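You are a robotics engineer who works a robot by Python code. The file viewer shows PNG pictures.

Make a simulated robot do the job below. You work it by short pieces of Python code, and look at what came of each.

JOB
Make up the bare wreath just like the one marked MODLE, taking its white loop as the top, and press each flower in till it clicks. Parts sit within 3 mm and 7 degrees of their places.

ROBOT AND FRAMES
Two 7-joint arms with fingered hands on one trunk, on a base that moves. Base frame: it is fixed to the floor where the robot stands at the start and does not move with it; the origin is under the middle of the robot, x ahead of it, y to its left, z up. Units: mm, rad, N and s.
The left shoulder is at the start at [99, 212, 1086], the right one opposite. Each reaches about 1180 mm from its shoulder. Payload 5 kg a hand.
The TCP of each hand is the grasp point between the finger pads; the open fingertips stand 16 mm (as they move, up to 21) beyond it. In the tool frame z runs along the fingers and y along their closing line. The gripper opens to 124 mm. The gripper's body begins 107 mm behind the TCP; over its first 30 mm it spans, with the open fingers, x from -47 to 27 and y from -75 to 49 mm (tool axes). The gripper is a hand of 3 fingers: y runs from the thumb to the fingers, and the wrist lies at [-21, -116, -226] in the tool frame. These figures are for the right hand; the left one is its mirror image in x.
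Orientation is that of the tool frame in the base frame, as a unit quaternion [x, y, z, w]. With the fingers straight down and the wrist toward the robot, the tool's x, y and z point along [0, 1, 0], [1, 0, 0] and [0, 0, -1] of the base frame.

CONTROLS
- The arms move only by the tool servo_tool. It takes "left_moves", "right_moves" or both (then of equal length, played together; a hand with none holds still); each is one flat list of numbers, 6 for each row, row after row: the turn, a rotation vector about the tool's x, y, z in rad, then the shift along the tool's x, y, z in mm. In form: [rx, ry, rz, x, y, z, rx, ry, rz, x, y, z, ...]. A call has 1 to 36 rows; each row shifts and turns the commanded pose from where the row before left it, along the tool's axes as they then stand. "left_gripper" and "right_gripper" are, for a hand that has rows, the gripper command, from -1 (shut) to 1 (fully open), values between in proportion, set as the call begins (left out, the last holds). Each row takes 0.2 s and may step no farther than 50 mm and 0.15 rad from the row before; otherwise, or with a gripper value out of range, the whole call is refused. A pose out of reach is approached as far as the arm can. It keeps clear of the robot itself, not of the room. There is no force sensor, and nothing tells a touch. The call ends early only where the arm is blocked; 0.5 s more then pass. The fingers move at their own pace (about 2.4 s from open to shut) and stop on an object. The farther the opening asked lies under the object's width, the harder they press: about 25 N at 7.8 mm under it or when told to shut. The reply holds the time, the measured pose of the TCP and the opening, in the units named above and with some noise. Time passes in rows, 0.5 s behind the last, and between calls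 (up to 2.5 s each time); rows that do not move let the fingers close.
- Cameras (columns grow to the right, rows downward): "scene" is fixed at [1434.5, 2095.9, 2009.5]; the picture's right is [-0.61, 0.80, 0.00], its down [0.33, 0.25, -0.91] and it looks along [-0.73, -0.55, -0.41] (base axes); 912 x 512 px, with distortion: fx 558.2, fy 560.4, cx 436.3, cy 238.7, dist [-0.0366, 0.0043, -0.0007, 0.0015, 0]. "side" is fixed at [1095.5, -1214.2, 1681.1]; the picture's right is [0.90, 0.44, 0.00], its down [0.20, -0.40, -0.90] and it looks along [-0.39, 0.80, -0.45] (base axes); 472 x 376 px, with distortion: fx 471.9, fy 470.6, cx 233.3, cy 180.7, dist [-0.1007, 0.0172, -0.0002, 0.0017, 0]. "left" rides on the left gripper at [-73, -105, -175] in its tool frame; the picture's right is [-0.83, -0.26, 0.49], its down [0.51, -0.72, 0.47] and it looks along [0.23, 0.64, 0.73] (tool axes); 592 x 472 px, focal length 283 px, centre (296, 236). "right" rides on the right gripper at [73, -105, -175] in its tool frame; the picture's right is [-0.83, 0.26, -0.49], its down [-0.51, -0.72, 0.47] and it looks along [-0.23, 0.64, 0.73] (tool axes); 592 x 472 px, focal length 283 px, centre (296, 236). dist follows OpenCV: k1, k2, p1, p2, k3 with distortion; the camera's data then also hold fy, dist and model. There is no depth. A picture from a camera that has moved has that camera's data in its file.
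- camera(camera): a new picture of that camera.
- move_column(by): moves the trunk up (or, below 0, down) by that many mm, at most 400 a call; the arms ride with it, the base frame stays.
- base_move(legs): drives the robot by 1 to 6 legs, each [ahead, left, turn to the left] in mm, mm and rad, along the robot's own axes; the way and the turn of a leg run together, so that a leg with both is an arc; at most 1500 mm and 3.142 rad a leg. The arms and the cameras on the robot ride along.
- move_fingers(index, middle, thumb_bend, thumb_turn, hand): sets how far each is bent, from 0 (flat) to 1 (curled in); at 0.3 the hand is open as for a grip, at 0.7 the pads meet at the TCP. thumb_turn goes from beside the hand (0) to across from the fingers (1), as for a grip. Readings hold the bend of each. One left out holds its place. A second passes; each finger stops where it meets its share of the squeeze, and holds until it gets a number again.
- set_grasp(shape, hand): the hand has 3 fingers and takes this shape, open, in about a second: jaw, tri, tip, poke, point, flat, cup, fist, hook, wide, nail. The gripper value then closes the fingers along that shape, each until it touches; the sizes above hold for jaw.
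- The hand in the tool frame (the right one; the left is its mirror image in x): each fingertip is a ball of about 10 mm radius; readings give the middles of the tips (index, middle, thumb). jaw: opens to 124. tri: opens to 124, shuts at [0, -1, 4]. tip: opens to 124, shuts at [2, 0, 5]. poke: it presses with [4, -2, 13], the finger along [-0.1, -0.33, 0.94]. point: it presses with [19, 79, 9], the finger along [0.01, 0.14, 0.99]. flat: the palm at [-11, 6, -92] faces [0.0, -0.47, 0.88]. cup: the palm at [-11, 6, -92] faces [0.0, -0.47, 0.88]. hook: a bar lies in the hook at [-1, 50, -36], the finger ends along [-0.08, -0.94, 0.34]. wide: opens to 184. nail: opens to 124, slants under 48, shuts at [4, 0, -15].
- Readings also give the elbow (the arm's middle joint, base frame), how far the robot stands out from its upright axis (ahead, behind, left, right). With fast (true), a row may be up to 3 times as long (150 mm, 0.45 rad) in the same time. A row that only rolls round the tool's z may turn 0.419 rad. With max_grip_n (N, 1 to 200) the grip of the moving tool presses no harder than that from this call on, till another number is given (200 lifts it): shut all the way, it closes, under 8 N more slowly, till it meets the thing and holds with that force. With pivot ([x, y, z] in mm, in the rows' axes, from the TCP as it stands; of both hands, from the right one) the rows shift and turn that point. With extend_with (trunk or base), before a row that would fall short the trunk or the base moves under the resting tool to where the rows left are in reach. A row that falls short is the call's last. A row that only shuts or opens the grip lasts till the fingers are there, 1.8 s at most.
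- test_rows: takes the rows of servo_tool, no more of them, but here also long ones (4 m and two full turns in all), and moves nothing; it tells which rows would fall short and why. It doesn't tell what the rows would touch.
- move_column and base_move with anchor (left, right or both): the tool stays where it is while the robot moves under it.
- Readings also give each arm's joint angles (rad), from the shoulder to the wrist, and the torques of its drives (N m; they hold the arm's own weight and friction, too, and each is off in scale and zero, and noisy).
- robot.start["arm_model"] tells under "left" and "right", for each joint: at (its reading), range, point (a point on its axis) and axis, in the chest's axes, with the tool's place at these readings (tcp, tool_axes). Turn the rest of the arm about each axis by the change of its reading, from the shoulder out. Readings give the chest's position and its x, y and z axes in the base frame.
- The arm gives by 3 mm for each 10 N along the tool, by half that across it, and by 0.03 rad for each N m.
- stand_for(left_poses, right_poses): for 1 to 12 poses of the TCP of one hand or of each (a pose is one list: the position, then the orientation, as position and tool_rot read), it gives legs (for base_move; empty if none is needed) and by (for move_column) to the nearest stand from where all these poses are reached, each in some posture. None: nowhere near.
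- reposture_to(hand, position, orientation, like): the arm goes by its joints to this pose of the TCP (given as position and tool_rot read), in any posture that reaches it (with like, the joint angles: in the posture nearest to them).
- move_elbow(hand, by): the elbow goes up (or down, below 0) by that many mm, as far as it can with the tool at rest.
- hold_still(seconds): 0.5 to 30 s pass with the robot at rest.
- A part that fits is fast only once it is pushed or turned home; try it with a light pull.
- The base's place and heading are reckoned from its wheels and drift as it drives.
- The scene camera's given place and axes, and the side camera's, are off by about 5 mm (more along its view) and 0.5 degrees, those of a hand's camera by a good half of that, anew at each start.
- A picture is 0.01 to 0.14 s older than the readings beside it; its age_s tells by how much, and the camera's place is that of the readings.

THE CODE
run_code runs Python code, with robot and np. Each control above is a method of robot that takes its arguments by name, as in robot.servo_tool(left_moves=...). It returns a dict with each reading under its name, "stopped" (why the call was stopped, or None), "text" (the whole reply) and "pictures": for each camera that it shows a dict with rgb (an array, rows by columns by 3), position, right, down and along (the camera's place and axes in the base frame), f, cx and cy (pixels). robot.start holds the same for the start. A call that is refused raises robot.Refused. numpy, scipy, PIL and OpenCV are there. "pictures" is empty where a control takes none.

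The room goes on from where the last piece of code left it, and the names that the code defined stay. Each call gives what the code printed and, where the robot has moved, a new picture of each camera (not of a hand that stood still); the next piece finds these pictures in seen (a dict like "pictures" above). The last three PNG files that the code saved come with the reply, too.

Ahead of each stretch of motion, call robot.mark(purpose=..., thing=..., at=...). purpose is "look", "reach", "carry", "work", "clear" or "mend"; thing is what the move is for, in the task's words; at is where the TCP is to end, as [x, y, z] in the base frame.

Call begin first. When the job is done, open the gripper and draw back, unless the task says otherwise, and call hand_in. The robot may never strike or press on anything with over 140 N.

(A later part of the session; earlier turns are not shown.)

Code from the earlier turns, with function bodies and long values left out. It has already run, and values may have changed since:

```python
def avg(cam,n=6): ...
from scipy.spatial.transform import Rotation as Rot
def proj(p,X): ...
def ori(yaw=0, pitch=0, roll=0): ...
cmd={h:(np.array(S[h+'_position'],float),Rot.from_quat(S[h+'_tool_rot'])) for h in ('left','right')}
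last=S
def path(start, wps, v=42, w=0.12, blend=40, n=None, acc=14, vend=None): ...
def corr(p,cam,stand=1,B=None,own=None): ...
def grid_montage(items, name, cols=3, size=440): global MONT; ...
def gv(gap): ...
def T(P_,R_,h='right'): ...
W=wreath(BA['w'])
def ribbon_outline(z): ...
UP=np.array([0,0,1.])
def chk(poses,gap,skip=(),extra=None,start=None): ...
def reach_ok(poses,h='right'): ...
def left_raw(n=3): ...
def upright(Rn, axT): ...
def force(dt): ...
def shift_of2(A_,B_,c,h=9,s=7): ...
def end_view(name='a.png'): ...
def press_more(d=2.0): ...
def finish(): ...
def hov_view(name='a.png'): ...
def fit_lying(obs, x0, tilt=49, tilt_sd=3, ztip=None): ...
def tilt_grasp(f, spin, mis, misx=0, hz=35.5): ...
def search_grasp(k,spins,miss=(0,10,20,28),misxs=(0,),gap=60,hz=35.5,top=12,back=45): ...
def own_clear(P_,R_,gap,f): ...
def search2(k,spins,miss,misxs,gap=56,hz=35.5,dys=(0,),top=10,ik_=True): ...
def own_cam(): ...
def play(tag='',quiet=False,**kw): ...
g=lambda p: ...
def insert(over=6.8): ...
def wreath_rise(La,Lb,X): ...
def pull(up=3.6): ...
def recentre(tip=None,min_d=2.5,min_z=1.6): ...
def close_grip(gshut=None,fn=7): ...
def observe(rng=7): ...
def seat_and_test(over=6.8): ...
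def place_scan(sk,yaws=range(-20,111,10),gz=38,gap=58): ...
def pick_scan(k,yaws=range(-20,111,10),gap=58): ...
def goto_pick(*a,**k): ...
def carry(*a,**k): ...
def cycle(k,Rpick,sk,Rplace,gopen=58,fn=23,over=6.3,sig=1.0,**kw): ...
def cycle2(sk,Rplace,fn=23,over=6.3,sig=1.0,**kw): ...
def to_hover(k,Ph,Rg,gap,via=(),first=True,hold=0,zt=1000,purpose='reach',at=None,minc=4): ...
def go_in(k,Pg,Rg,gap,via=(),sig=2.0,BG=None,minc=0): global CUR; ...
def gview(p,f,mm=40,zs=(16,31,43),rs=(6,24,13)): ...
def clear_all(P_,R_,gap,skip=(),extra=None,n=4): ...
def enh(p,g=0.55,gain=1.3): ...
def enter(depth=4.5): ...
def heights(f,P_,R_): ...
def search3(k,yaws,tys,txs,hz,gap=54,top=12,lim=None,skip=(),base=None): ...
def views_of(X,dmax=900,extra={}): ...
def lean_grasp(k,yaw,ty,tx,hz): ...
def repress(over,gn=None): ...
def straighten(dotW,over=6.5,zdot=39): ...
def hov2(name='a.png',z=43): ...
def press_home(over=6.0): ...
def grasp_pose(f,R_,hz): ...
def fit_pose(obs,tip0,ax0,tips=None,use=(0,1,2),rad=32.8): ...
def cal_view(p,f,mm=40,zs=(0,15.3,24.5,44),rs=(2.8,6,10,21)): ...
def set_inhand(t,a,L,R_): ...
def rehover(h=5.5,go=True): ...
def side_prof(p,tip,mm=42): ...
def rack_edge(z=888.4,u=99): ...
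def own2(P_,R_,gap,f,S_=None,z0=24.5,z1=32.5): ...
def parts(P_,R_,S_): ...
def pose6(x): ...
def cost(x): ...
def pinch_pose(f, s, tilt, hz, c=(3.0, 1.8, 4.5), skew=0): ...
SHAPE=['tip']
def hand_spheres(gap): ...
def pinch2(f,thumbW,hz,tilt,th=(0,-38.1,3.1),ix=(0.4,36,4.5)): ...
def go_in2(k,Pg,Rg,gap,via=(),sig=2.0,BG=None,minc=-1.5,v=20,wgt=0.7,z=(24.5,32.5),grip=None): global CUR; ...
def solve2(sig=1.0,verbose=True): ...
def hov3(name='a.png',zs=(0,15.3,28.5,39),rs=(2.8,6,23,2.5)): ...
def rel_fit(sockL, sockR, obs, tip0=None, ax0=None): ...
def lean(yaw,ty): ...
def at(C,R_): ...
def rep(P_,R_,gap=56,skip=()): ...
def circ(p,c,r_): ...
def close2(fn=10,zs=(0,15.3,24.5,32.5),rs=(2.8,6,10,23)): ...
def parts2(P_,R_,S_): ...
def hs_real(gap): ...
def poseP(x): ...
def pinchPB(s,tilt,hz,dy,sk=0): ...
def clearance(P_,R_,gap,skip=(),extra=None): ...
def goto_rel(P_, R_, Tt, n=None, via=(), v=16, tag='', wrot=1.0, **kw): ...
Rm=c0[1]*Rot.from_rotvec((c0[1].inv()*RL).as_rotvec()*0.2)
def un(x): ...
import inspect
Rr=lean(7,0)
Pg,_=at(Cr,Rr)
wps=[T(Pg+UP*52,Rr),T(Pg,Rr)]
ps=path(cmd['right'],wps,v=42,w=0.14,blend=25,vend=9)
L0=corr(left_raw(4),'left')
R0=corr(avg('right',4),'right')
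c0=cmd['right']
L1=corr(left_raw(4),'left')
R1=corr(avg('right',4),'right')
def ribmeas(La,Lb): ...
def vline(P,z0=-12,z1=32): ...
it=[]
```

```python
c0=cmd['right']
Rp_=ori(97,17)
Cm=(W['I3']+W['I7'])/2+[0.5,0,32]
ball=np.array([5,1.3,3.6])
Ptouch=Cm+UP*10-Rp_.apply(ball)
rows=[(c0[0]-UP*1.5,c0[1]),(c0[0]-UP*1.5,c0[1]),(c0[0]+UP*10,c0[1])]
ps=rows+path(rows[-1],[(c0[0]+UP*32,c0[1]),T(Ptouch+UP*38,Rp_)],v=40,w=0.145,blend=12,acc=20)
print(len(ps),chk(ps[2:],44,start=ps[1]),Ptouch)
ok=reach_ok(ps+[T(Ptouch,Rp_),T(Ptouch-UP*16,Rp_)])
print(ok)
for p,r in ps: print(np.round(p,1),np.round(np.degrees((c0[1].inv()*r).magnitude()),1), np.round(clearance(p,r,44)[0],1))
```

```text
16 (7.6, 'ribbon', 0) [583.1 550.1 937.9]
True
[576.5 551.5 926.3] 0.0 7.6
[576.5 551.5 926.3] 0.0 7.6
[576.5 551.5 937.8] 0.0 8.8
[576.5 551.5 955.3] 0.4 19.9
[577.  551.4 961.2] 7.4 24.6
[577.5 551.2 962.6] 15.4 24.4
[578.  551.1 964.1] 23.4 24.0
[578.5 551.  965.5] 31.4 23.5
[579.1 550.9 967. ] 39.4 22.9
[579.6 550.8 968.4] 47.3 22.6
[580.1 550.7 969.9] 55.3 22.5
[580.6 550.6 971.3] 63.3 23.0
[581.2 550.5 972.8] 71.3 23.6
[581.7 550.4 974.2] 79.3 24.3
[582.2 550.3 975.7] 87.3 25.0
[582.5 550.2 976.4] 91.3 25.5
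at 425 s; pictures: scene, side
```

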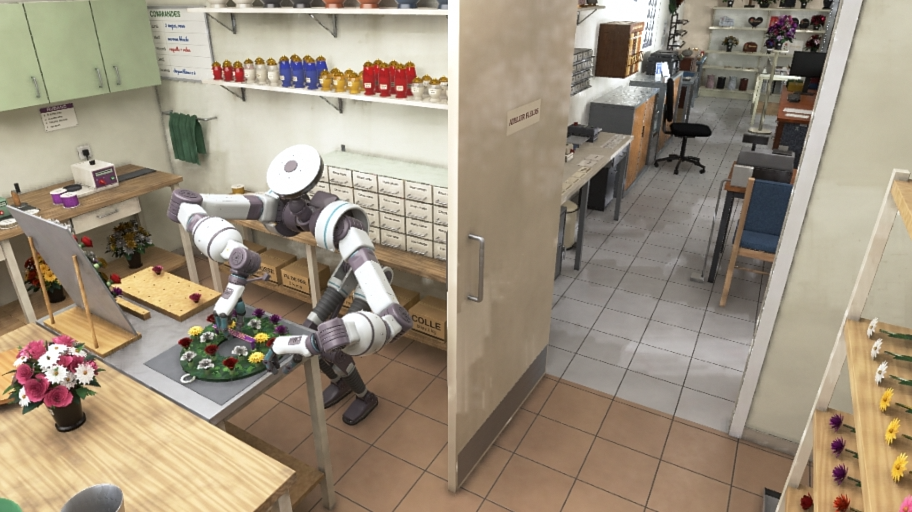

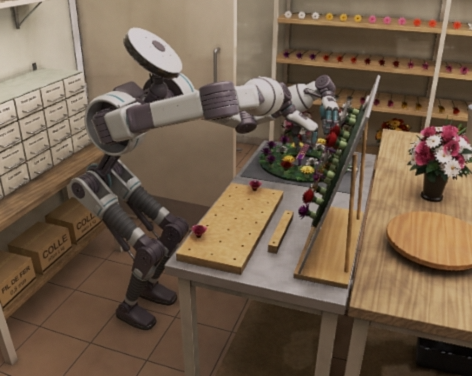

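```python
robot.mark(purpose='reach',thing='ribbon',at=Ptouch.tolist())
play('release, turn',right=ps,right_gripper=gv(44),max_grip_n=200)
r=robot.set_grasp(shape='poke',hand='right'); SHAPE[0]='poke'
print(r['text'][:1500])
L2=corr(left_raw(4),'left');R2=corr(avg('right',4),'right')
ribmeas(L0,L2)
grid_montage([(L0,tuple(proj(L0,W['I7']+[0,0,14])),24,proj(L0,vline(W['I7'])),proj(L0,ribbon_outline(32))),(L2,tuple(proj(L0,W['I7']+[0,0,14])),24,proj(L2,vline(W['I7'])),proj(L2,ribbon_outline(32))),(L2,tuple(proj(L0,Cm+[0,0,20])),80,proj(L2,vline(Cm,0,60)),proj(L2,ribbon_outline(32))),(R2,tuple(proj(R2,Cm)),130,proj(R2,vline(Cm,0,60)),proj(R2,ribbon_outline(32)))],'a.png',cols=2,size=620)
```

```text
right at [582.2 548.3 974.6] err [-0.3 -1.9 -1.8] rot err(base,deg) [0.18, -0.21, -0.08] gap 43.8 t 428.7 stopped None
time_s: 430.3
left_position: [594.9, 832.4, 917.3]
left_tool_rot: [0.925, 0.317, -0.017, 0.207]
left_finger_gap: 7.6
left_shape: jaw
left_bend: [0.67, 0.67, 0.68, 1.0]
left_fingertips: [[-7.5, 14.1, 4.9], [15.4, 14.1, 4.8], [0.5, -14.6, 4.0]]
left_joint angles: [1.192, 0.972, 0.079, 1.395, 1.819, -1.59, -0.784]
left_joint torques: [28.33, 32.72, 13.2, 6.96, 1.19, 0.78, 0.07]
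left_elbow: [140.5, 903.3, 881.1]
right_position: [582.2, 548.5, 974.2]
right_tool_rot: [-0.058, 0.987, 0.148, -0.006]
right_finger_gap: 0.0
right_shape: poke
right_bend: [0.64, 0.91, 0.0, 0.1]
right_fingertips: [[2.8, 12.8, 6.7], [-13.6, -4.0, -53.5], [50.9, 45.2, -37.6]]
right_joint angles: [2.175, 0.288, -1.386, 1.504, 2.016, -0.92, -0.606]
right_joint torques: [50.66, -3.97, 17.36, 0.28, 0.98, 0.82, 0.63]
right_elbow: [438.8, -17.5, 1078.8]
trunk travel left (down, up): [-275.0, 288.0]
robot x, y, heading: [-132.0, 292.2, 0.001]
stands out: [821.0, 297.0, 808.0, 397.0]
chest position: [-48.1, 293.7, 1097.6]
chest axes: [[0.8074, 0.0023, -0.5899], [-0.0028, 1.0, 0.0001], [0.5899, 0.0016, 0.8074]]
    S end [394. 166.] shift px [-0.2 -0.1] rise 0.1
 S letter [401. 145.] shift px [-0.1 -0.1] rise 0.1
    R end [414. 109.] shift px [-0.1 -0.1] rise 0.2
 S socket [403. 190.] shift px [-0.1  0.2] rise -0.2
 R socket [418. 132.] shift px [-0.1 -0.4] rise 0.6
       I6 [444. 149.] shift px [-0.1 -0. ] rise 0.0
       I8 [357. 170.] shift px [-0.  0.] rise -0.0
       O9 [433. 185.] shift px [ 0. -0.] rise 0.0
      O10 [345. 201.] shift px [ 0. -0.] rise 0.0
      O11 [302. 193.] shift px [-0.1 -0. ] rise 0.1
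      O12 [298. 174.] shift px [ 0. -0.] rise 0.0
       I5 [493. 109.] shift px [-0.1  0.1] rise -0.1
       O8 [531. 143.] shift px [-0.   0.1] rise -0.1
       O7 [576. 100.] shift px [-0.1  0.1] rise -0.1
       O6 [555.  79.] shift px [0.1 0. ] rise -0.0
       O5 [503.  79.] shift px [-0.1  0.1] rise -0.1
       I1 [341. 153.] shift px [-0.  0.] rise -0.0
       O1 [316. 152.] shift px [-0.1  0. ] rise 0.0
at 430 s; pictures: scene, right, side, a.png
```

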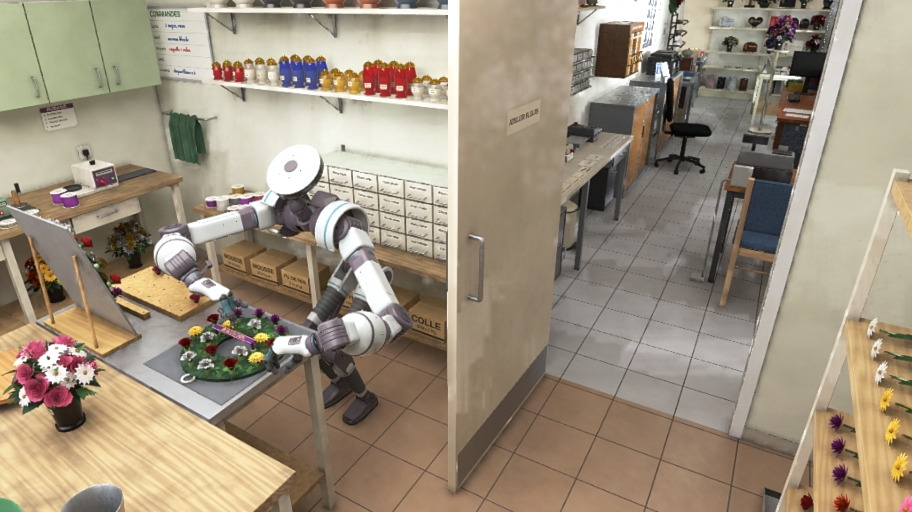

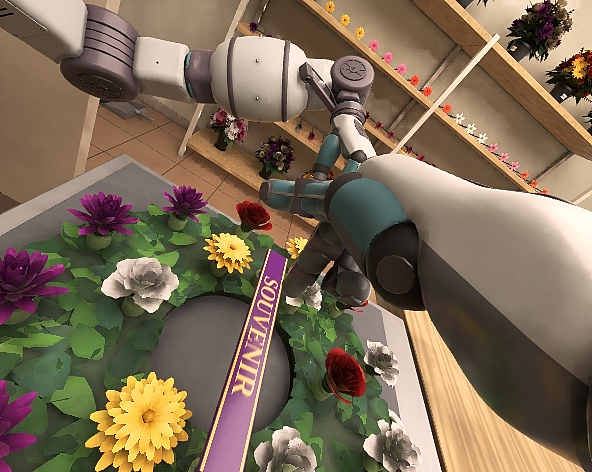

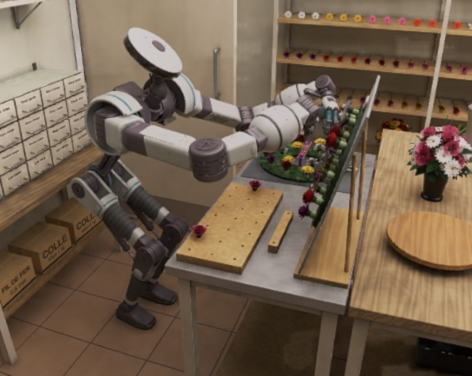

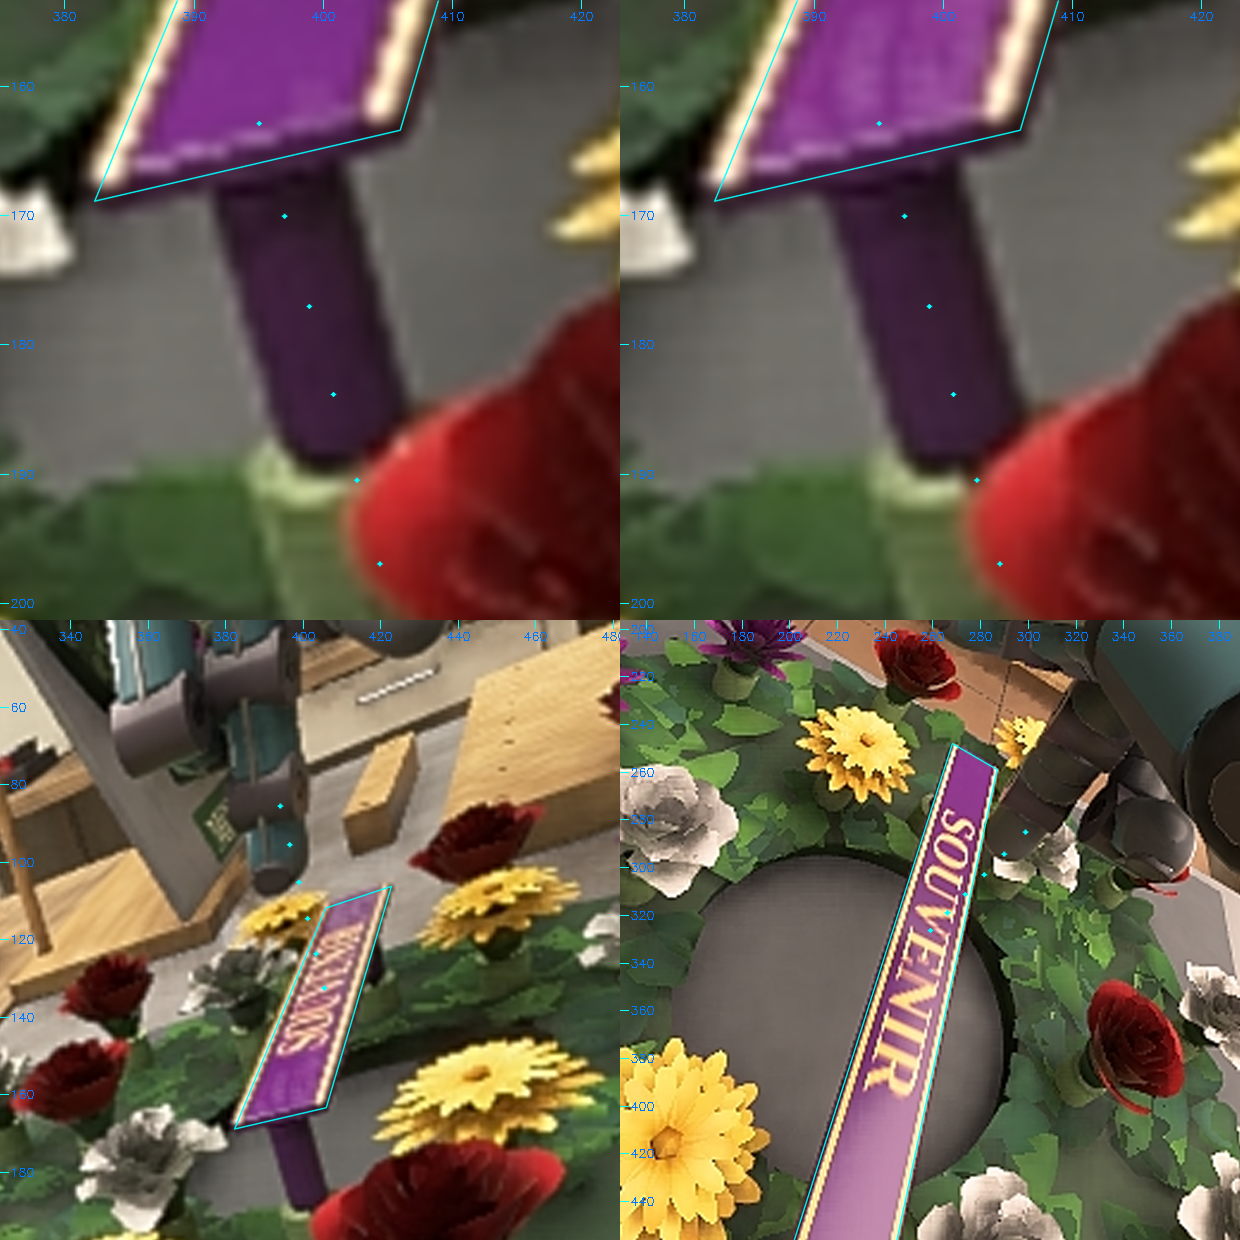

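```python
r=robot.camera(camera='right')
print({k:r[k] for k in r if 'right' in k})
L2=corr(left_raw(4),'left');R2=corr(avg('right',4),'right')
Pm=np.array(r['right_position']);Rm=Rot.from_quat(r['right_tool_rot']);tip=Pm+Rm.apply(r['right_fingertips'][0]);print(tip,Cm)
def circ(p,X,rad=10):
    a=np.linspace(0,2*np.pi,24);d=(X-p['position']);d/=np.linalg.norm(d);e1=np.cross(d,UP);e1/=np.linalg.norm(e1);e2=np.cross(d,e1)
    return proj(p,X+rad*(np.outer(np.cos(a),e1)+np.outer(np.sin(a),e2)))
grid_montage([(p,tuple(proj(p,tip)),45,circ(p,tip),proj(p,vline(Cm,0,60)),proj(p,ribbon_outline(32))) for p in(L2,R2)],'a.png',cols=2,size=700)
```

```text
{}
Traceback (most recent call last):
  File "code219", line 4, in <module>
    Pm=np.array(r['right_position']);Rm=Rot.from_quat(r['right_tool_rot']);tip=Pm+Rm.apply(r['right_fingertips'][0]);print(tip,Cm)
                ~^^^^^^^^^^^^^^^^^^
KeyError: 'right_position'
at 430 s; pictures: none, as the robot has not moved
```

```python
L2=corr(left_raw(4),'left');R2=corr(avg('right',4),'right')
Pm=np.array([582.2,548.5,974.2]);Rm=Rot.from_quat([-0.058,0.987,0.148,-0.006]);tip=Pm+Rm.apply([2.8,12.8,6.7]);tip2=Pm+Rm.apply(ball);print(tip,tip2,Cm)
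def circ(p,X,rad=10):
    a=np.linspace(0,2*np.pi,24);d=(X-p['position']);d/=np.linalg.norm(d);e1=np.cross(d,UP);e1/=np.linalg.norm(e1);e2=np.cross(d,e1)
    return proj(p,X+rad*(np.outer(np.cos(a),e1)+np.outer(np.sin(a),e2)))
grid_montage([(p,tuple(proj(p,tip)),45,circ(p,tip),proj(p,tip2),proj(p,ribbon_outline(32))) for p in(L2,R2)],'a.png',cols=2,size=700)
```

```text
[577.8 562.3 971.5] [577.  550.2 971.1] [577.8 551.8 924.8]
at 430 s; pictures: a.png
```

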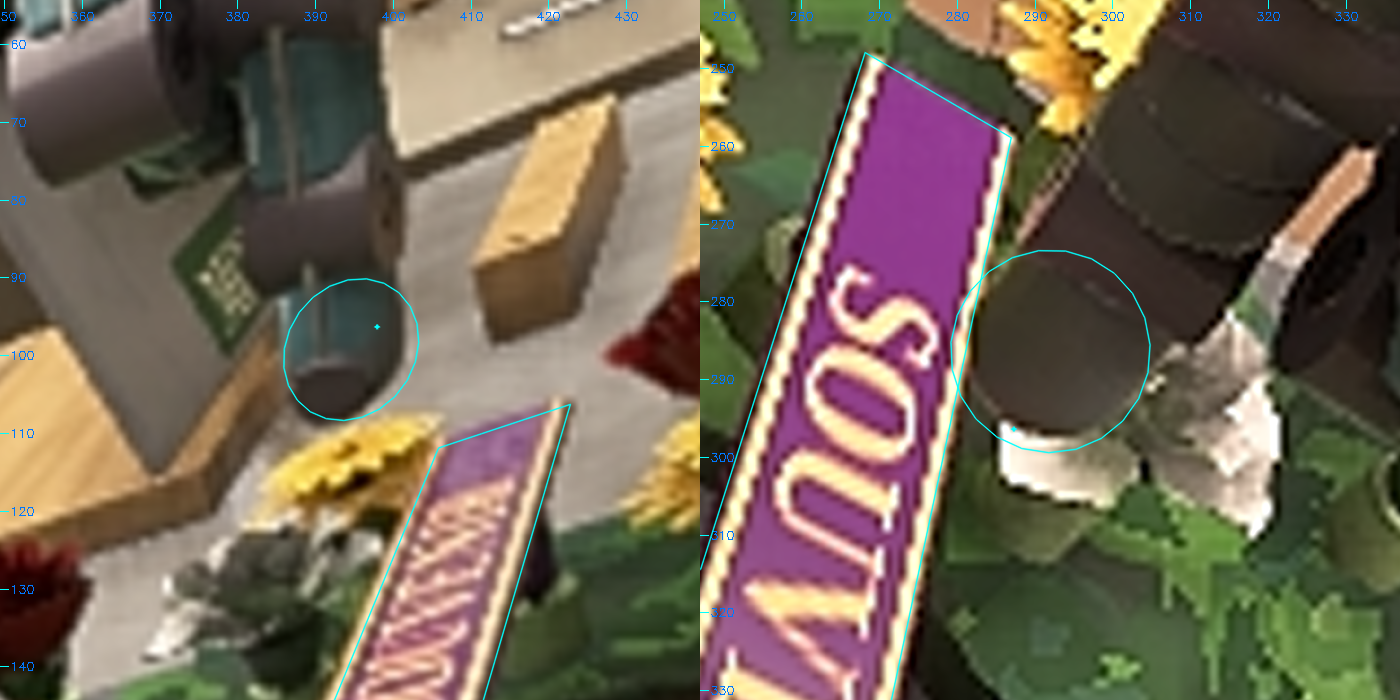

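```python
ball=np.array([2.8,12.8,6.7]);hdir=np.array([np.cos(np.radians(97)),np.sin(np.radians(97)),0])
Cm=(W['I3']+W['I7'])/2+[0,0,32]
errv=np.array([-0.3,-1.0,-2.2])
Ptouch=Cm+UP*10-Rp_.apply(ball)-errv
def pressed(F): return Ptouch+F*(0.042*hdir-0.287*UP)
ps=path(cmd['right'],[(Ptouch+UP*3,Rp_)],v=20,acc=10,vend=6)+[(Ptouch,Rp_),(pressed(7),Rp_),(pressed(14),Rp_)]
tq0=np.array([50.66,-3.97,17.36,0.28,0.98,0.82,0.63])
robot.mark(purpose='work',thing='ribbon',at=pressed(14).tolist())
play('press 1',right=ps)
def pstate():
    Pm=np.array(last['right_position']);Rm=Rot.from_quat(last['right_tool_rot']);tp=last['right_fingertips'][0]
    print('tip',np.round(Pm+Rm.apply(tp),1),tp,last['right_bend'],'give',np.round(Pm-cmd['right'][0]-errv,1),'F',np.round(force(np.array(last['right_joint torques'])-tq0),1))
pstate()
L3=corr(left_raw(4),'left');R3=corr(avg('right',4),'right')
ribmeas(L2,L3)
grid_montage([(L3,tuple(proj(L0,W['I7']+[0,0,14])),24,proj(L3,vline(W['I7'])),proj(L3,ribbon_outline(32))),(L3,tuple(proj(L0,Cm)),40,proj(L3,Cm),proj(L3,ribbon_outline(32))),(R3,tuple(proj(R3,Cm)),60,proj(R3,Cm),proj(R3,ribbon_outline(32)))],'a.png',cols=3,size=520)
```

```text
right at [582.8 539.7 936.3] err [0.7 0.1 0.6] rot err(base,deg) [0.41, -0.15, -0.42] gap 0.0 t 432.3 stopped None
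tip [579.3 555.  934. ] [1.7, 14.2, 6.9] [0.61, 0.93, 0.0, 0.11] give [1.  1.1 2.8] F [2.1 2.3 6. ]
    S end [394. 166.] shift px [0.  0.2] rise -0.2
 S letter [401. 145.] shift px [-0.1  0. ] rise 0.0
    R end [414. 109.] shift px [-0.  -0.6] rise 0.8
 S socket [403. 190.] shift px [-0.6  0. ] rise 0.1
 R socket [418. 132.] shift px [-0.  -0.7] rise 1.1
       I6 [444. 149.] shift px [-0.1 -0. ] rise 0.0
       I8 [357. 170.] shift px [-0.1 -0. ] rise 0.1
       O9 [433. 185.] shift px [-0.5  0.2] rise -0.1
      O10 [345. 201.] shift px [-0.1  0. ] rise 0.0
      O11 [302. 193.] shift px [ 0.1 -0.3] rise 0.3
      O12 [298. 174.] shift px [-0.   0.1] rise -0.1
       I5 [493. 109.] shift px [-0.2  0.1] rise -0.1
       O8 [531. 143.] shift px [-0.8  0.1] rise -0.1
       O7 [576. 100.] shift px [-0.8  0.4] rise -0.4
       O6 [555.  79.] shift px [-0.3 -0.1] rise 0.1
       O5 [503.  79.] shift px [-0.4 -0.1] rise 0.2
       I1 [341. 153.] shift px [-0.1  0.1] rise -0.1
       O1 [316. 152.] shift px [-0.   0.1] rise -0.2
at 432 s; pictures: scene, right, side, a.png
```

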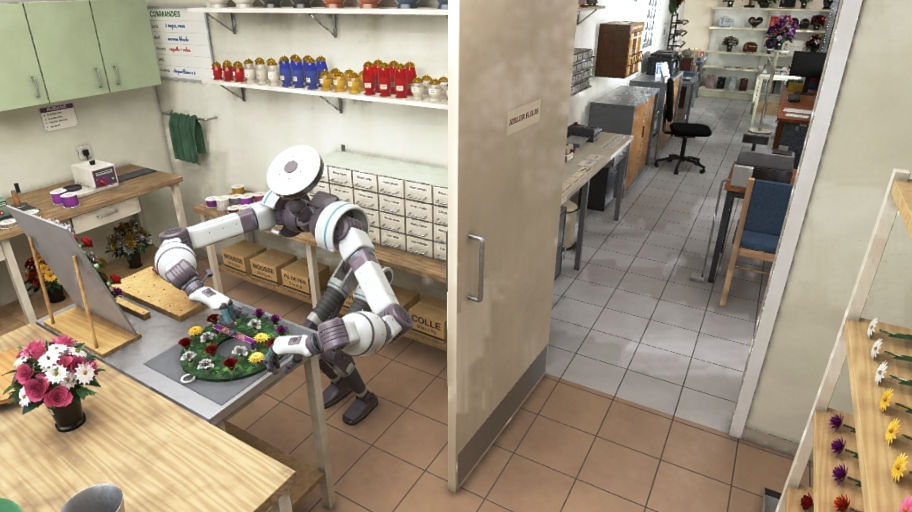

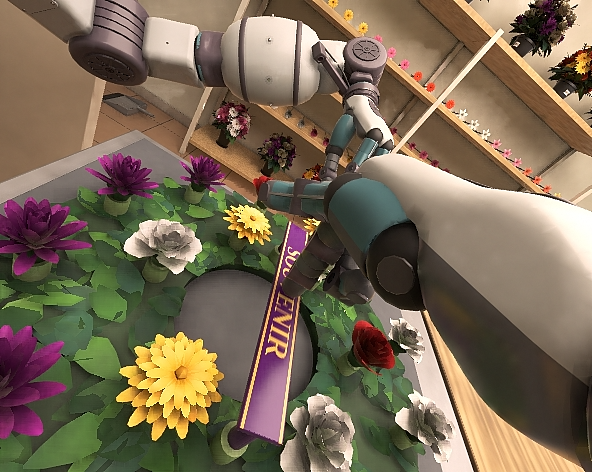

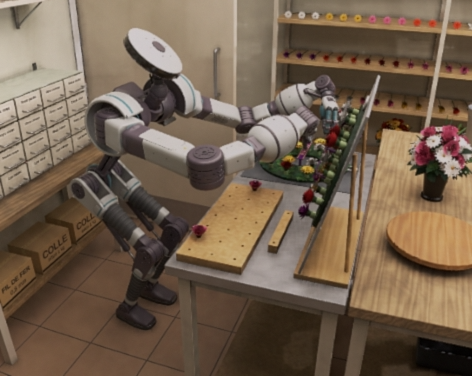

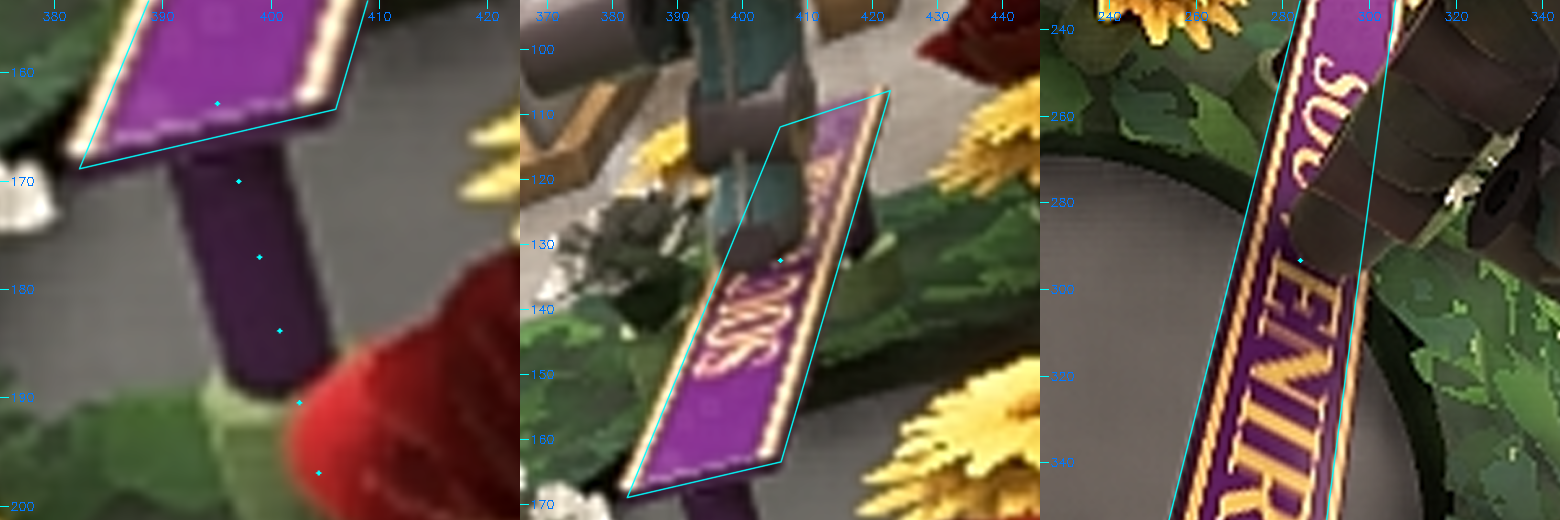

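```python
Ptouch=Ptouch+np.array([-0.7,0,-1.2])
ps=[(pressed(F),Rp_) for F in (18,26,33,40)]
robot.mark(purpose='work',thing='ribbon',at=pressed(40).tolist())
play('press 2',right=ps)
pstate()
L4=corr(left_raw(4),'left');R4=corr(avg('right',4),'right')
ribmeas(L2,L4)
grid_montage([(L4,tuple(proj(L0,W['I7']+[0,0,14])),24,proj(L4,vline(W['I7'])),proj(L4,ribbon_outline(32))),(L4,tuple(proj(L0,Cm)),40,proj(L4,Cm),proj(L4,ribbon_outline(32))),(R4,tuple(proj(R4,Cm)),60,proj(R4,Cm),proj(R4,ribbon_outline(32)))],'a.png',cols=3,size=520)
```

```text
right at [581.4 543.  937.4] err [ 0.2  2.3 10.4] rot err(base,deg) [1.33, -0.2, -0.44] gap 0.0 t 433.6 stopped None
tip [576.5 550.8 933.9] [4.0, 6.8, 5.9] [0.67, 0.93, 0.0, 0.1] give [ 0.5  3.3 12.6] F [ 1.4  6.  21.8]
    S end [394. 166.] shift px [-0.4  0.6] rise -0.5
 S letter [401. 145.] shift px [0.2 0.4] rise -0.6
    R end [414. 109.] shift px [-0.   0.1] rise -0.2
 S socket [403. 190.] shift px [-0.9  0.5] rise -0.3
 R socket [418. 132.] shift px [0.1 0.2] rise -0.3
       I6 [444. 149.] shift px [-1.8  1. ] rise -0.7
       I8 [357. 170.] shift px [-0.9  0.9] rise -0.7
       O9 [433. 185.] shift px [-1.6  0.7] rise -0.3
      O10 [345. 201.] shift px [-1.1  0.9] rise -0.5
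      O11 [302. 193.] shift px [-1.   1.1] rise -0.8
      O12 [298. 174.] shift px [-0.6  1. ] rise -1.1
       I5 [493. 109.] shift px [-1.1  1.1] rise -1.1
       O8 [531. 143.] shift px [-2.2  1.2] rise -1.0
       O7 [576. 100.] shift px [-2.1  1.2] rise -1.2
       O6 [555.  79.] shift px [-1.8  1.1] rise -1.2
       O5 [503.  79.] shift px [-1.3  0.8] rise -0.9
       I1 [341. 153.] shift px [-0.8  0.8] rise -0.7
       O1 [316. 152.] shift px [-0.6  1.1] rise -1.3
at 434 s; pictures: scene, right, side, a.png
```

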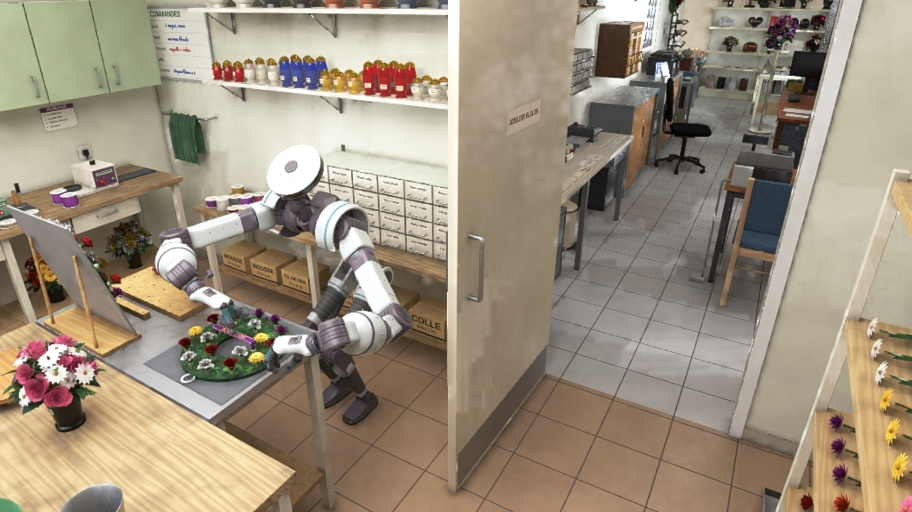

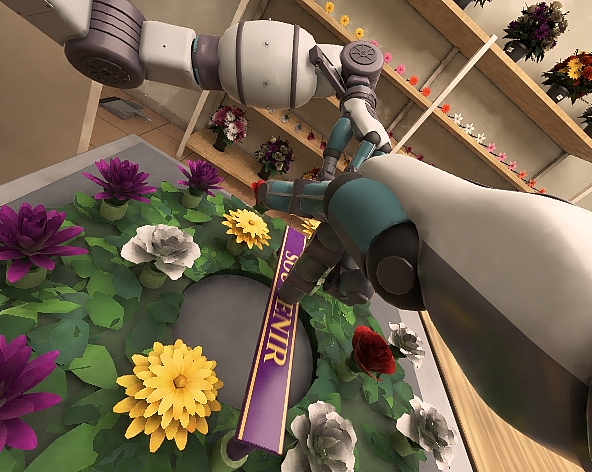

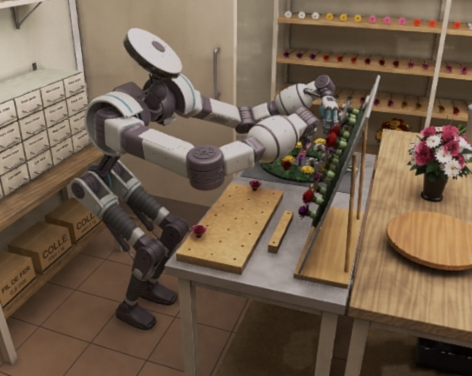

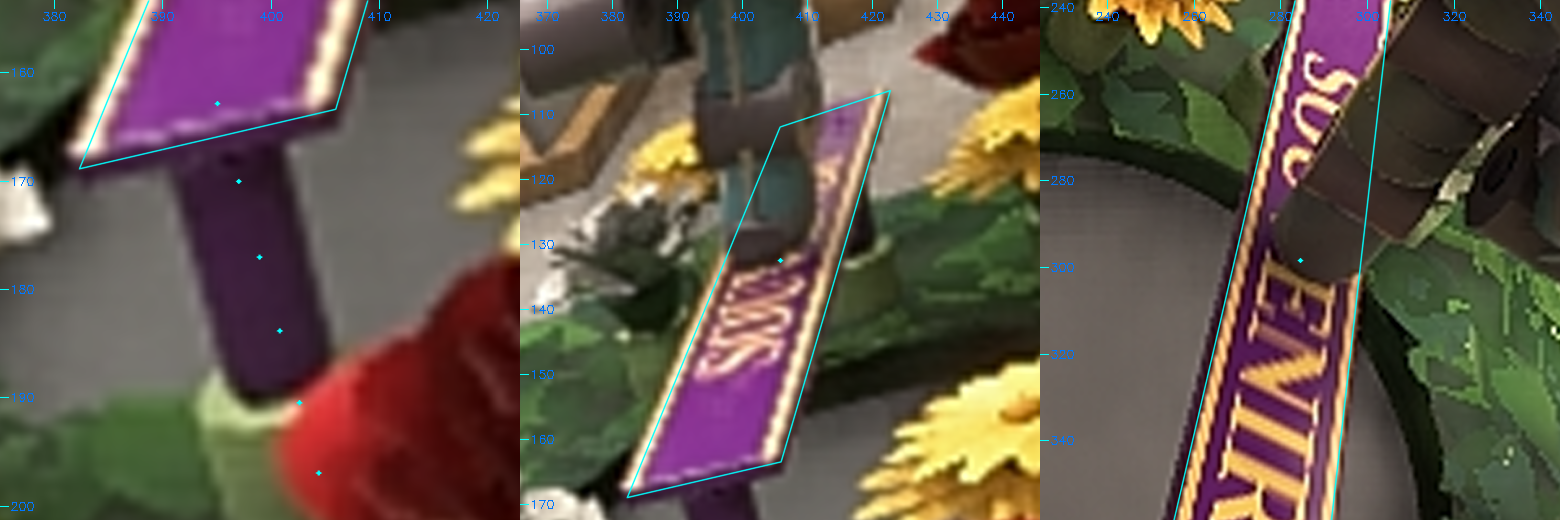

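```python
Ptouch=Ptouch+np.array([0.6,0,0])
ps=[(pressed(F),Rp_) for F in (47,54)]
robot.mark(purpose='work',thing='ribbon',at=pressed(54).tolist())
play('press 3',right=ps)
pstate()
L5=corr(left_raw(4),'left');R5=corr(avg('right',4),'right')
ribmeas(L2,L5)
grid_montage([(L5,tuple(proj(L0,W['I7']+[0,0,14])),24,proj(L5,vline(W['I7'])),proj(L5,ribbon_outline(32))),(L5,tuple(proj(L0,Cm)),40,proj(L5,Cm),proj(L5,ribbon_outline(32))),(R5,tuple(proj(R5,Cm)),60,proj(R5,Cm),proj(R5,ribbon_outline(32)))],'a.png',cols=3,size=520)
```

```text
right at [581.4 544.4 936.9] err [-0.4  3.1 13.9] rot err(base,deg) [1.68, -0.07, -0.42] gap 0.0 t 434.6 stopped None
tip [576.9 550.5 933.8] [3.8, 5.3, 5.0] [0.68, 0.93, 0.0, 0.1] give [-0.1  4.1 16.1] F [ 2.   6.9 29. ]
    S end [394. 166.] shift px [-0.3  1. ] rise -1.0
 S letter [401. 145.] shift px [-0.4  0.8] rise -0.9
    R end [414. 109.] shift px [-0.1  0.1] rise -0.1
 S socket [403. 190.] shift px [-1.3  0.8] rise -0.6
 R socket [418. 132.] shift px [-0.   0.1] rise -0.1
       I6 [444. 149.] shift px [-1.2  1.1] rise -0.9
       I8 [357. 170.] shift px [-0.8  1.1] rise -1.1
       O9 [433. 185.] shift px [-2.2  1.3] rise -0.8
      O10 [345. 201.] shift px [-0.9  1.1] rise -0.8
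      O11 [302. 193.] shift px [-0.7  1.3] rise -1.1
      O12 [298. 174.] shift px [-0.4  0.9] rise -1.0
       I5 [493. 109.] shift px [-2.3  1.7] rise -1.7
       O8 [531. 143.] shift px [-3.1  1.8] rise -1.5
       O7 [576. 100.] shift px [-3.2  2. ] rise -1.9
       O6 [555.  79.] shift px [-2.3  1.4] rise -1.5
       O5 [503.  79.] shift px [-1.7  1.3] rise -1.5
       I1 [341. 153.] shift px [-0.7  1.2] rise -1.3
       O1 [316. 152.] shift px [-0.4  0.8] rise -0.9
at 435 s; pictures: scene, side, a.png
```

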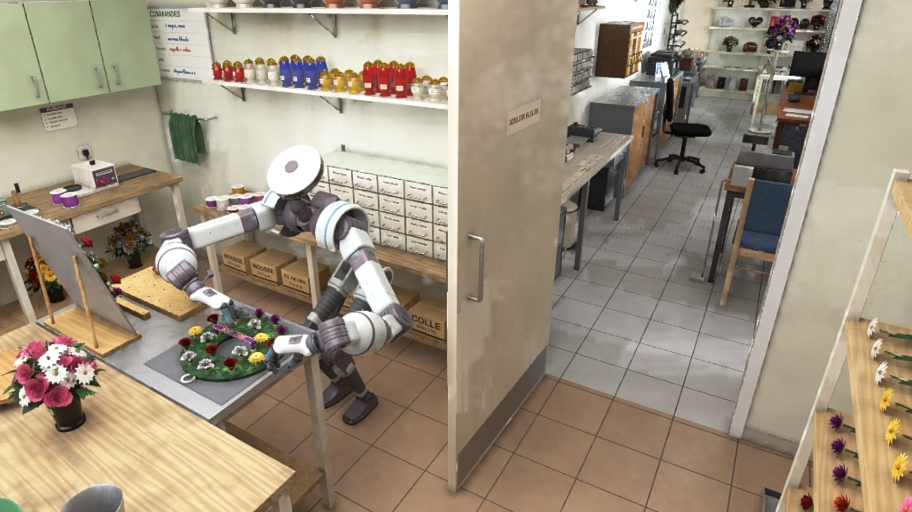

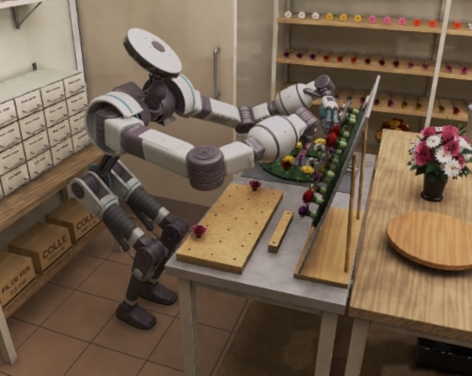

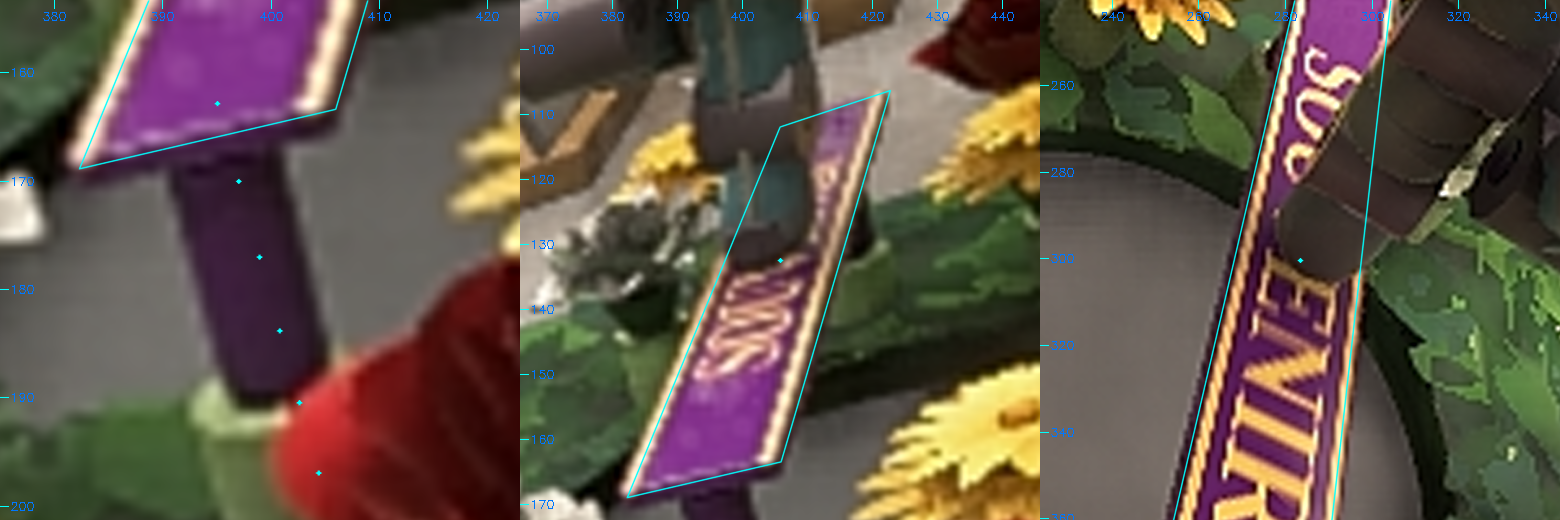

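```python
Pg2=Pg+np.array([-1.2,0,1.8])
robot.mark(purpose='reach',thing='ribbon',at=Pg2.tolist())
ps=[(pressed(F),Rp_) for F in (30,0)]+path((pressed(0),Rp_),[(Ptouch+UP*38,Rp_)],v=25,acc=14)
play('lift off',right=ps)
r=robot.set_grasp(shape='tip',hand='right'); SHAPE[0]='tip'
L6=corr(left_raw(4),'left');R6=corr(avg('right',4),'right')
ribmeas(L2,L6)
ps=path(cmd['right'],[T(Pg2+UP*36,Rr),T(Pg2,Rr)],v=40,w=0.145,blend=14,acc=20,vend=10)
gapf=lambda i:max(46,124-10*i)
print(len(ps),chk(ps,gapf))
for i,(p,r) in enumerate(ps): print(np.round(p,1),np.round(np.degrees((Rr.inv()*r).magnitude()),1), np.round(clearance(p,r,gapf(i))[0],1))
grid_montage([(L2,tuple(proj(L0,W['I7']+[0,0,14])),24,proj(L2,vline(W['I7'])),proj(L2,ribbon_outline(32))),(L6,tuple(proj(L0,W['I7']+[0,0,14])),24,proj(L6,vline(W['I7'])),proj(L6,ribbon_outline(32)))],'a.png',cols=2,size=620)
```

```text
right at [583.3 538.9 973.7] err [ 1.2 -0.1 -2.8] rot err(base,deg) [0.08, -0.33, -0.09] gap 0.0 t 436.1 stopped None
    S end [394. 166.] shift px [0.2 0. ] rise -0.1
 S letter [401. 145.] shift px [0.1 0.1] rise -0.2
    R end [414. 109.] shift px [-0.2  0.6] rise -0.8
 S socket [403. 190.] shift px [ 0.1 -0.1] rise 0.1
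 R socket [418. 132.] shift px [0.1 0.4] rise -0.6
       I6 [444. 149.] shift px [0.1 0. ] rise -0.0
       I8 [357. 170.] shift px [0.1 0. ] rise -0.1
       O9 [433. 185.] shift px [0.1 0. ] rise -0.0
      O10 [345. 201.] shift px [0.1 0. ] rise -0.1
      O11 [302. 193.] shift px [ 0.  -0.1] rise 0.1
      O12 [298. 174.] shift px [-0.  0.] rise -0.0
       I5 [493. 109.] shift px [0.  0.1] rise -0.1
       O8 [531. 143.] shift px [-0.   0.1] rise -0.1
       O7 [576. 100.] shift px [-0.   0.1] rise -0.1
       O6 [555.  79.] shift px [ 0. -0.] rise 0.0
       O5 [503.  79.] shift px [-0.  0.] rise -0.0
       I1 [341. 153.] shift px [-0. -0.] rise 0.0
       O1 [316. 152.] shift px [0.1 0.1] rise -0.2
14 (7.4, 'ribbon', 13)
[581.7 539.6 976. ] 87.1 14.1
[581.1 540.7 975. ] 78.9 16.1
[580.5 541.8 974.1] 70.7 18.7
[579.9 543.  973.1] 62.5 22.2
[579.3 544.1 972.1] 54.2 25.4
[578.7 545.2 971.1] 46.0 27.7
[578.1 546.3 970.1] 37.8 29.0
[577.5 547.4 969.2] 29.6 29.3
[576.9 548.6 968.2] 21.3 29.1
[576.3 549.7 967.2] 13.1 29.9
[575.6 550.8 966.2] 4.9 29.6
[575.3 551.4 958.3] 0.2 22.2
[575.3 551.5 939.6] 0.0 9.3
[575.3 551.5 929.6] 0.0 7.4
at 437 s; pictures: scene, right, side, a.png
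```

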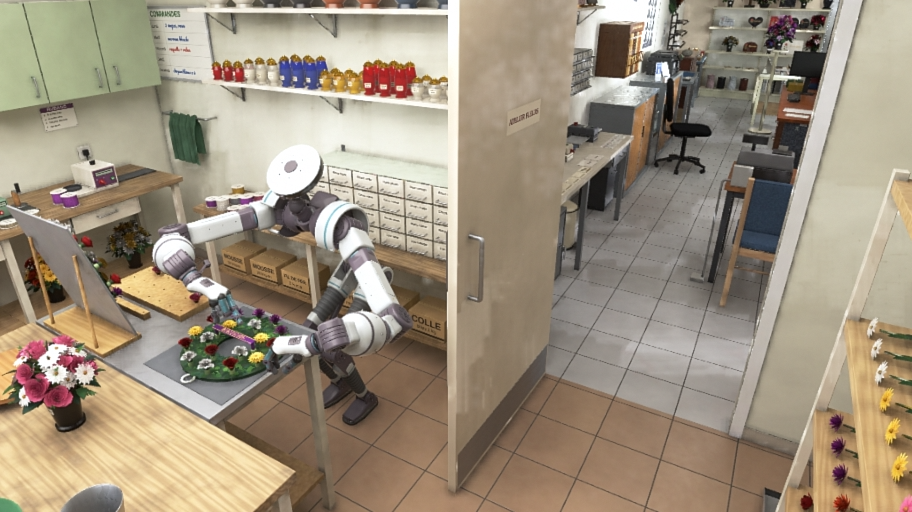

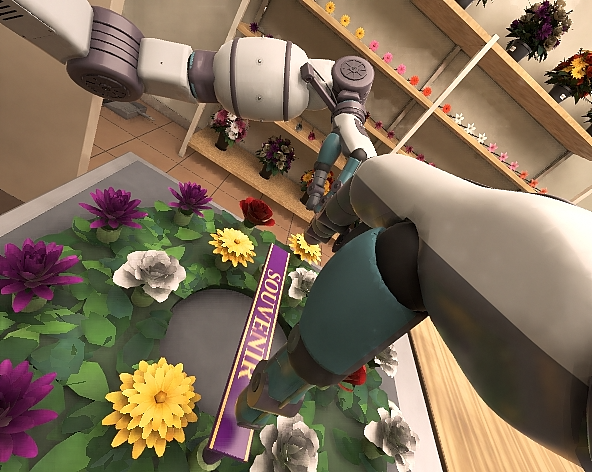

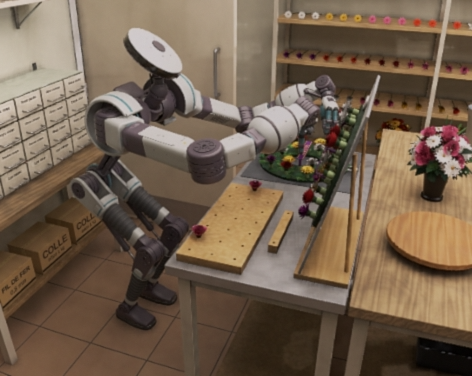

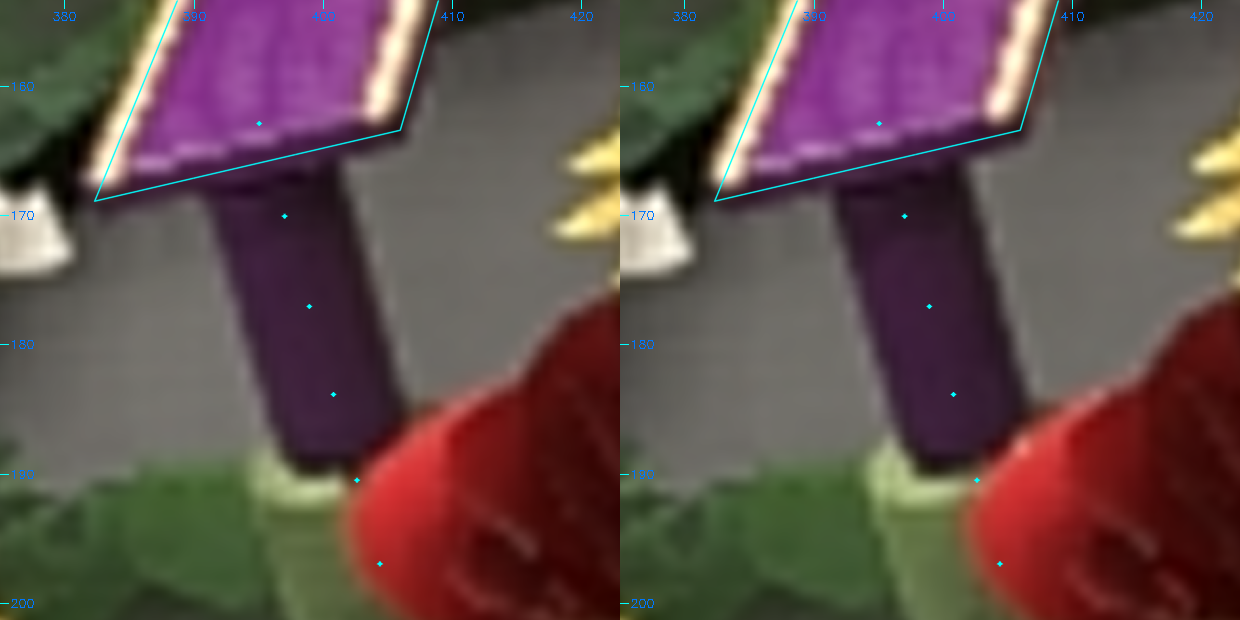

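```python
play('to ribbon',right=ps,right_gripper=gv(46))
L7=corr(left_raw(4),'left');R7=corr(avg('right',4),'right')
robot.mark(purpose='work',thing='ribbon',at=(Pg2+UP*5).tolist())
c0=cmd['right']
play('pinch',right=[c0],right_gripper=-1,max_grip_n=12)
print(last['right_fingertips'])
L8=corr(left_raw(4),'left');R8=corr(avg('right',4),'right')
ribmeas(L7,L8)
play('pull',right=[(c0[0]+UP*2.5,c0[1]),(c0[0]+UP*5,c0[1])])
L9=corr(left_raw(4),'left');R9=corr(avg('right',4),'right')
ribmeas(L7,L9)
grid_montage([(p,tuple(proj(L0,W['I7']+[0,0,14])),24,proj(p,vline(W['I7'])),proj(p,ribbon_outline(32))) for p in (L7,L8,L9)]+[(p,tuple(proj(L0,Cm-UP*10)),70) for p in (L7,L8,L9)],'a.png',cols=3,size=520)
```

```text
right at [576.4 550.5 927.6] err [ 1.1 -1.  -2. ] rot err(base,deg) [0.11, -0.4, -0.19] gap 44.2 t 440.6 stopped None
right at [576.1 550.6 927.7] err [ 0.8 -0.9 -1.9] rot err(base,deg) [0.02, -0.32, -0.19] gap 21.0 t 442.4 stopped None
[[2.0, 19.7, 5.6], [-13.0, -4.5, -62.9], [-0.4, -21.9, 3.2]]
    S end [394. 166.] shift px [ 2.  -2.9] rise 2.6
 S letter [401. 145.] shift px [ 2.  -2.1] rise 2.0
    R end [414. 109.] shift px [-1.6  0.1] rise 0.4
 S socket [403. 190.] shift px [ 0.2 -0.1] rise 0.0
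 R socket [418. 132.] shift px [1. 3.] rise -5.1
       I6 [444. 149.] shift px [-0.1 -0. ] rise 0.0
       I8 [357. 170.] shift px [-0.1  0. ] rise 0.0
       O9 [433. 185.] shift px [-0.1 -0. ] rise 0.1
      O10 [345. 201.] shift px [-0.1 -0. ] rise 0.1
      O11 [302. 193.] shift px [-0.   0.1] rise -0.1
      O12 [298. 174.] shift px [ 0. -0.] rise 0.0
       I5 [493. 109.] shift px [-0.2 -0. ] rise 0.0
       O8 [531. 143.] shift px [-0.1  0.1] rise -0.1
       O7 [576. 100.] shift px [-0.2  0. ] rise -0.0
       O6 [555.  79.] shift px [ 0.  -0.1] rise 0.1
       O5 [503.  79.] shift px [-0.2 -0.1] rise 0.2
       I1 [341. 153.] shift px [-0.1 -0.1] rise 0.1
       O1 [316. 152.] shift px [-0.1  0. ] rise 0.1
right at [576.4 551.4 931.5] err [ 1.1 -0.1 -3.1] rot err(base,deg) [0.18, -0.31, -0.19] gap 20.4 t 443.2 stopped None
    S end [394. 166.] shift px [ 0.5 -5.7] rise 6.1
 S letter [401. 145.] shift px [ 0.6 -5.4] rise 6.4
    R end [414. 109.] shift px [-1.9 -2.8] rise 4.7
 S socket [403. 190.] shift px [ 0.1 -0. ] rise 0.0
 R socket [418. 132.] shift px [-0.1 -0.8] rise 1.4
       I6 [444. 149.] shift px [0. 0.] rise -0.0
       I8 [357. 170.] shift px [-0.   0.1] rise -0.1
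       O9 [433. 185.] shift px [-0.1  0.1] rise -0.1
      O10 [345. 201.] shift px [-0.  0.] rise -0.0
      O11 [302. 193.] shift px [ 0.1 -0. ] rise -0.0
      O12 [298. 174.] shift px [-0.  0.] rise -0.0
       I5 [493. 109.] shift px [0. 0.] rise -0.0
       O8 [531. 143.] shift px [-0.1  0.1] rise -0.1
       O7 [576. 100.] shift px [-0.2  0.2] rise -0.2
       O6 [555.  79.] shift px [0. 0.] rise -0.0
       O5 [503.  79.] shift px [-0.1 -0.1] rise 0.1
       I1 [341. 153.] shift px [-0.  0.] rise -0.0
       O1 [316. 152.] shift px [-0.   0.1] rise -0.1
at 443 s; pictures: scene, right, side, a.png
```

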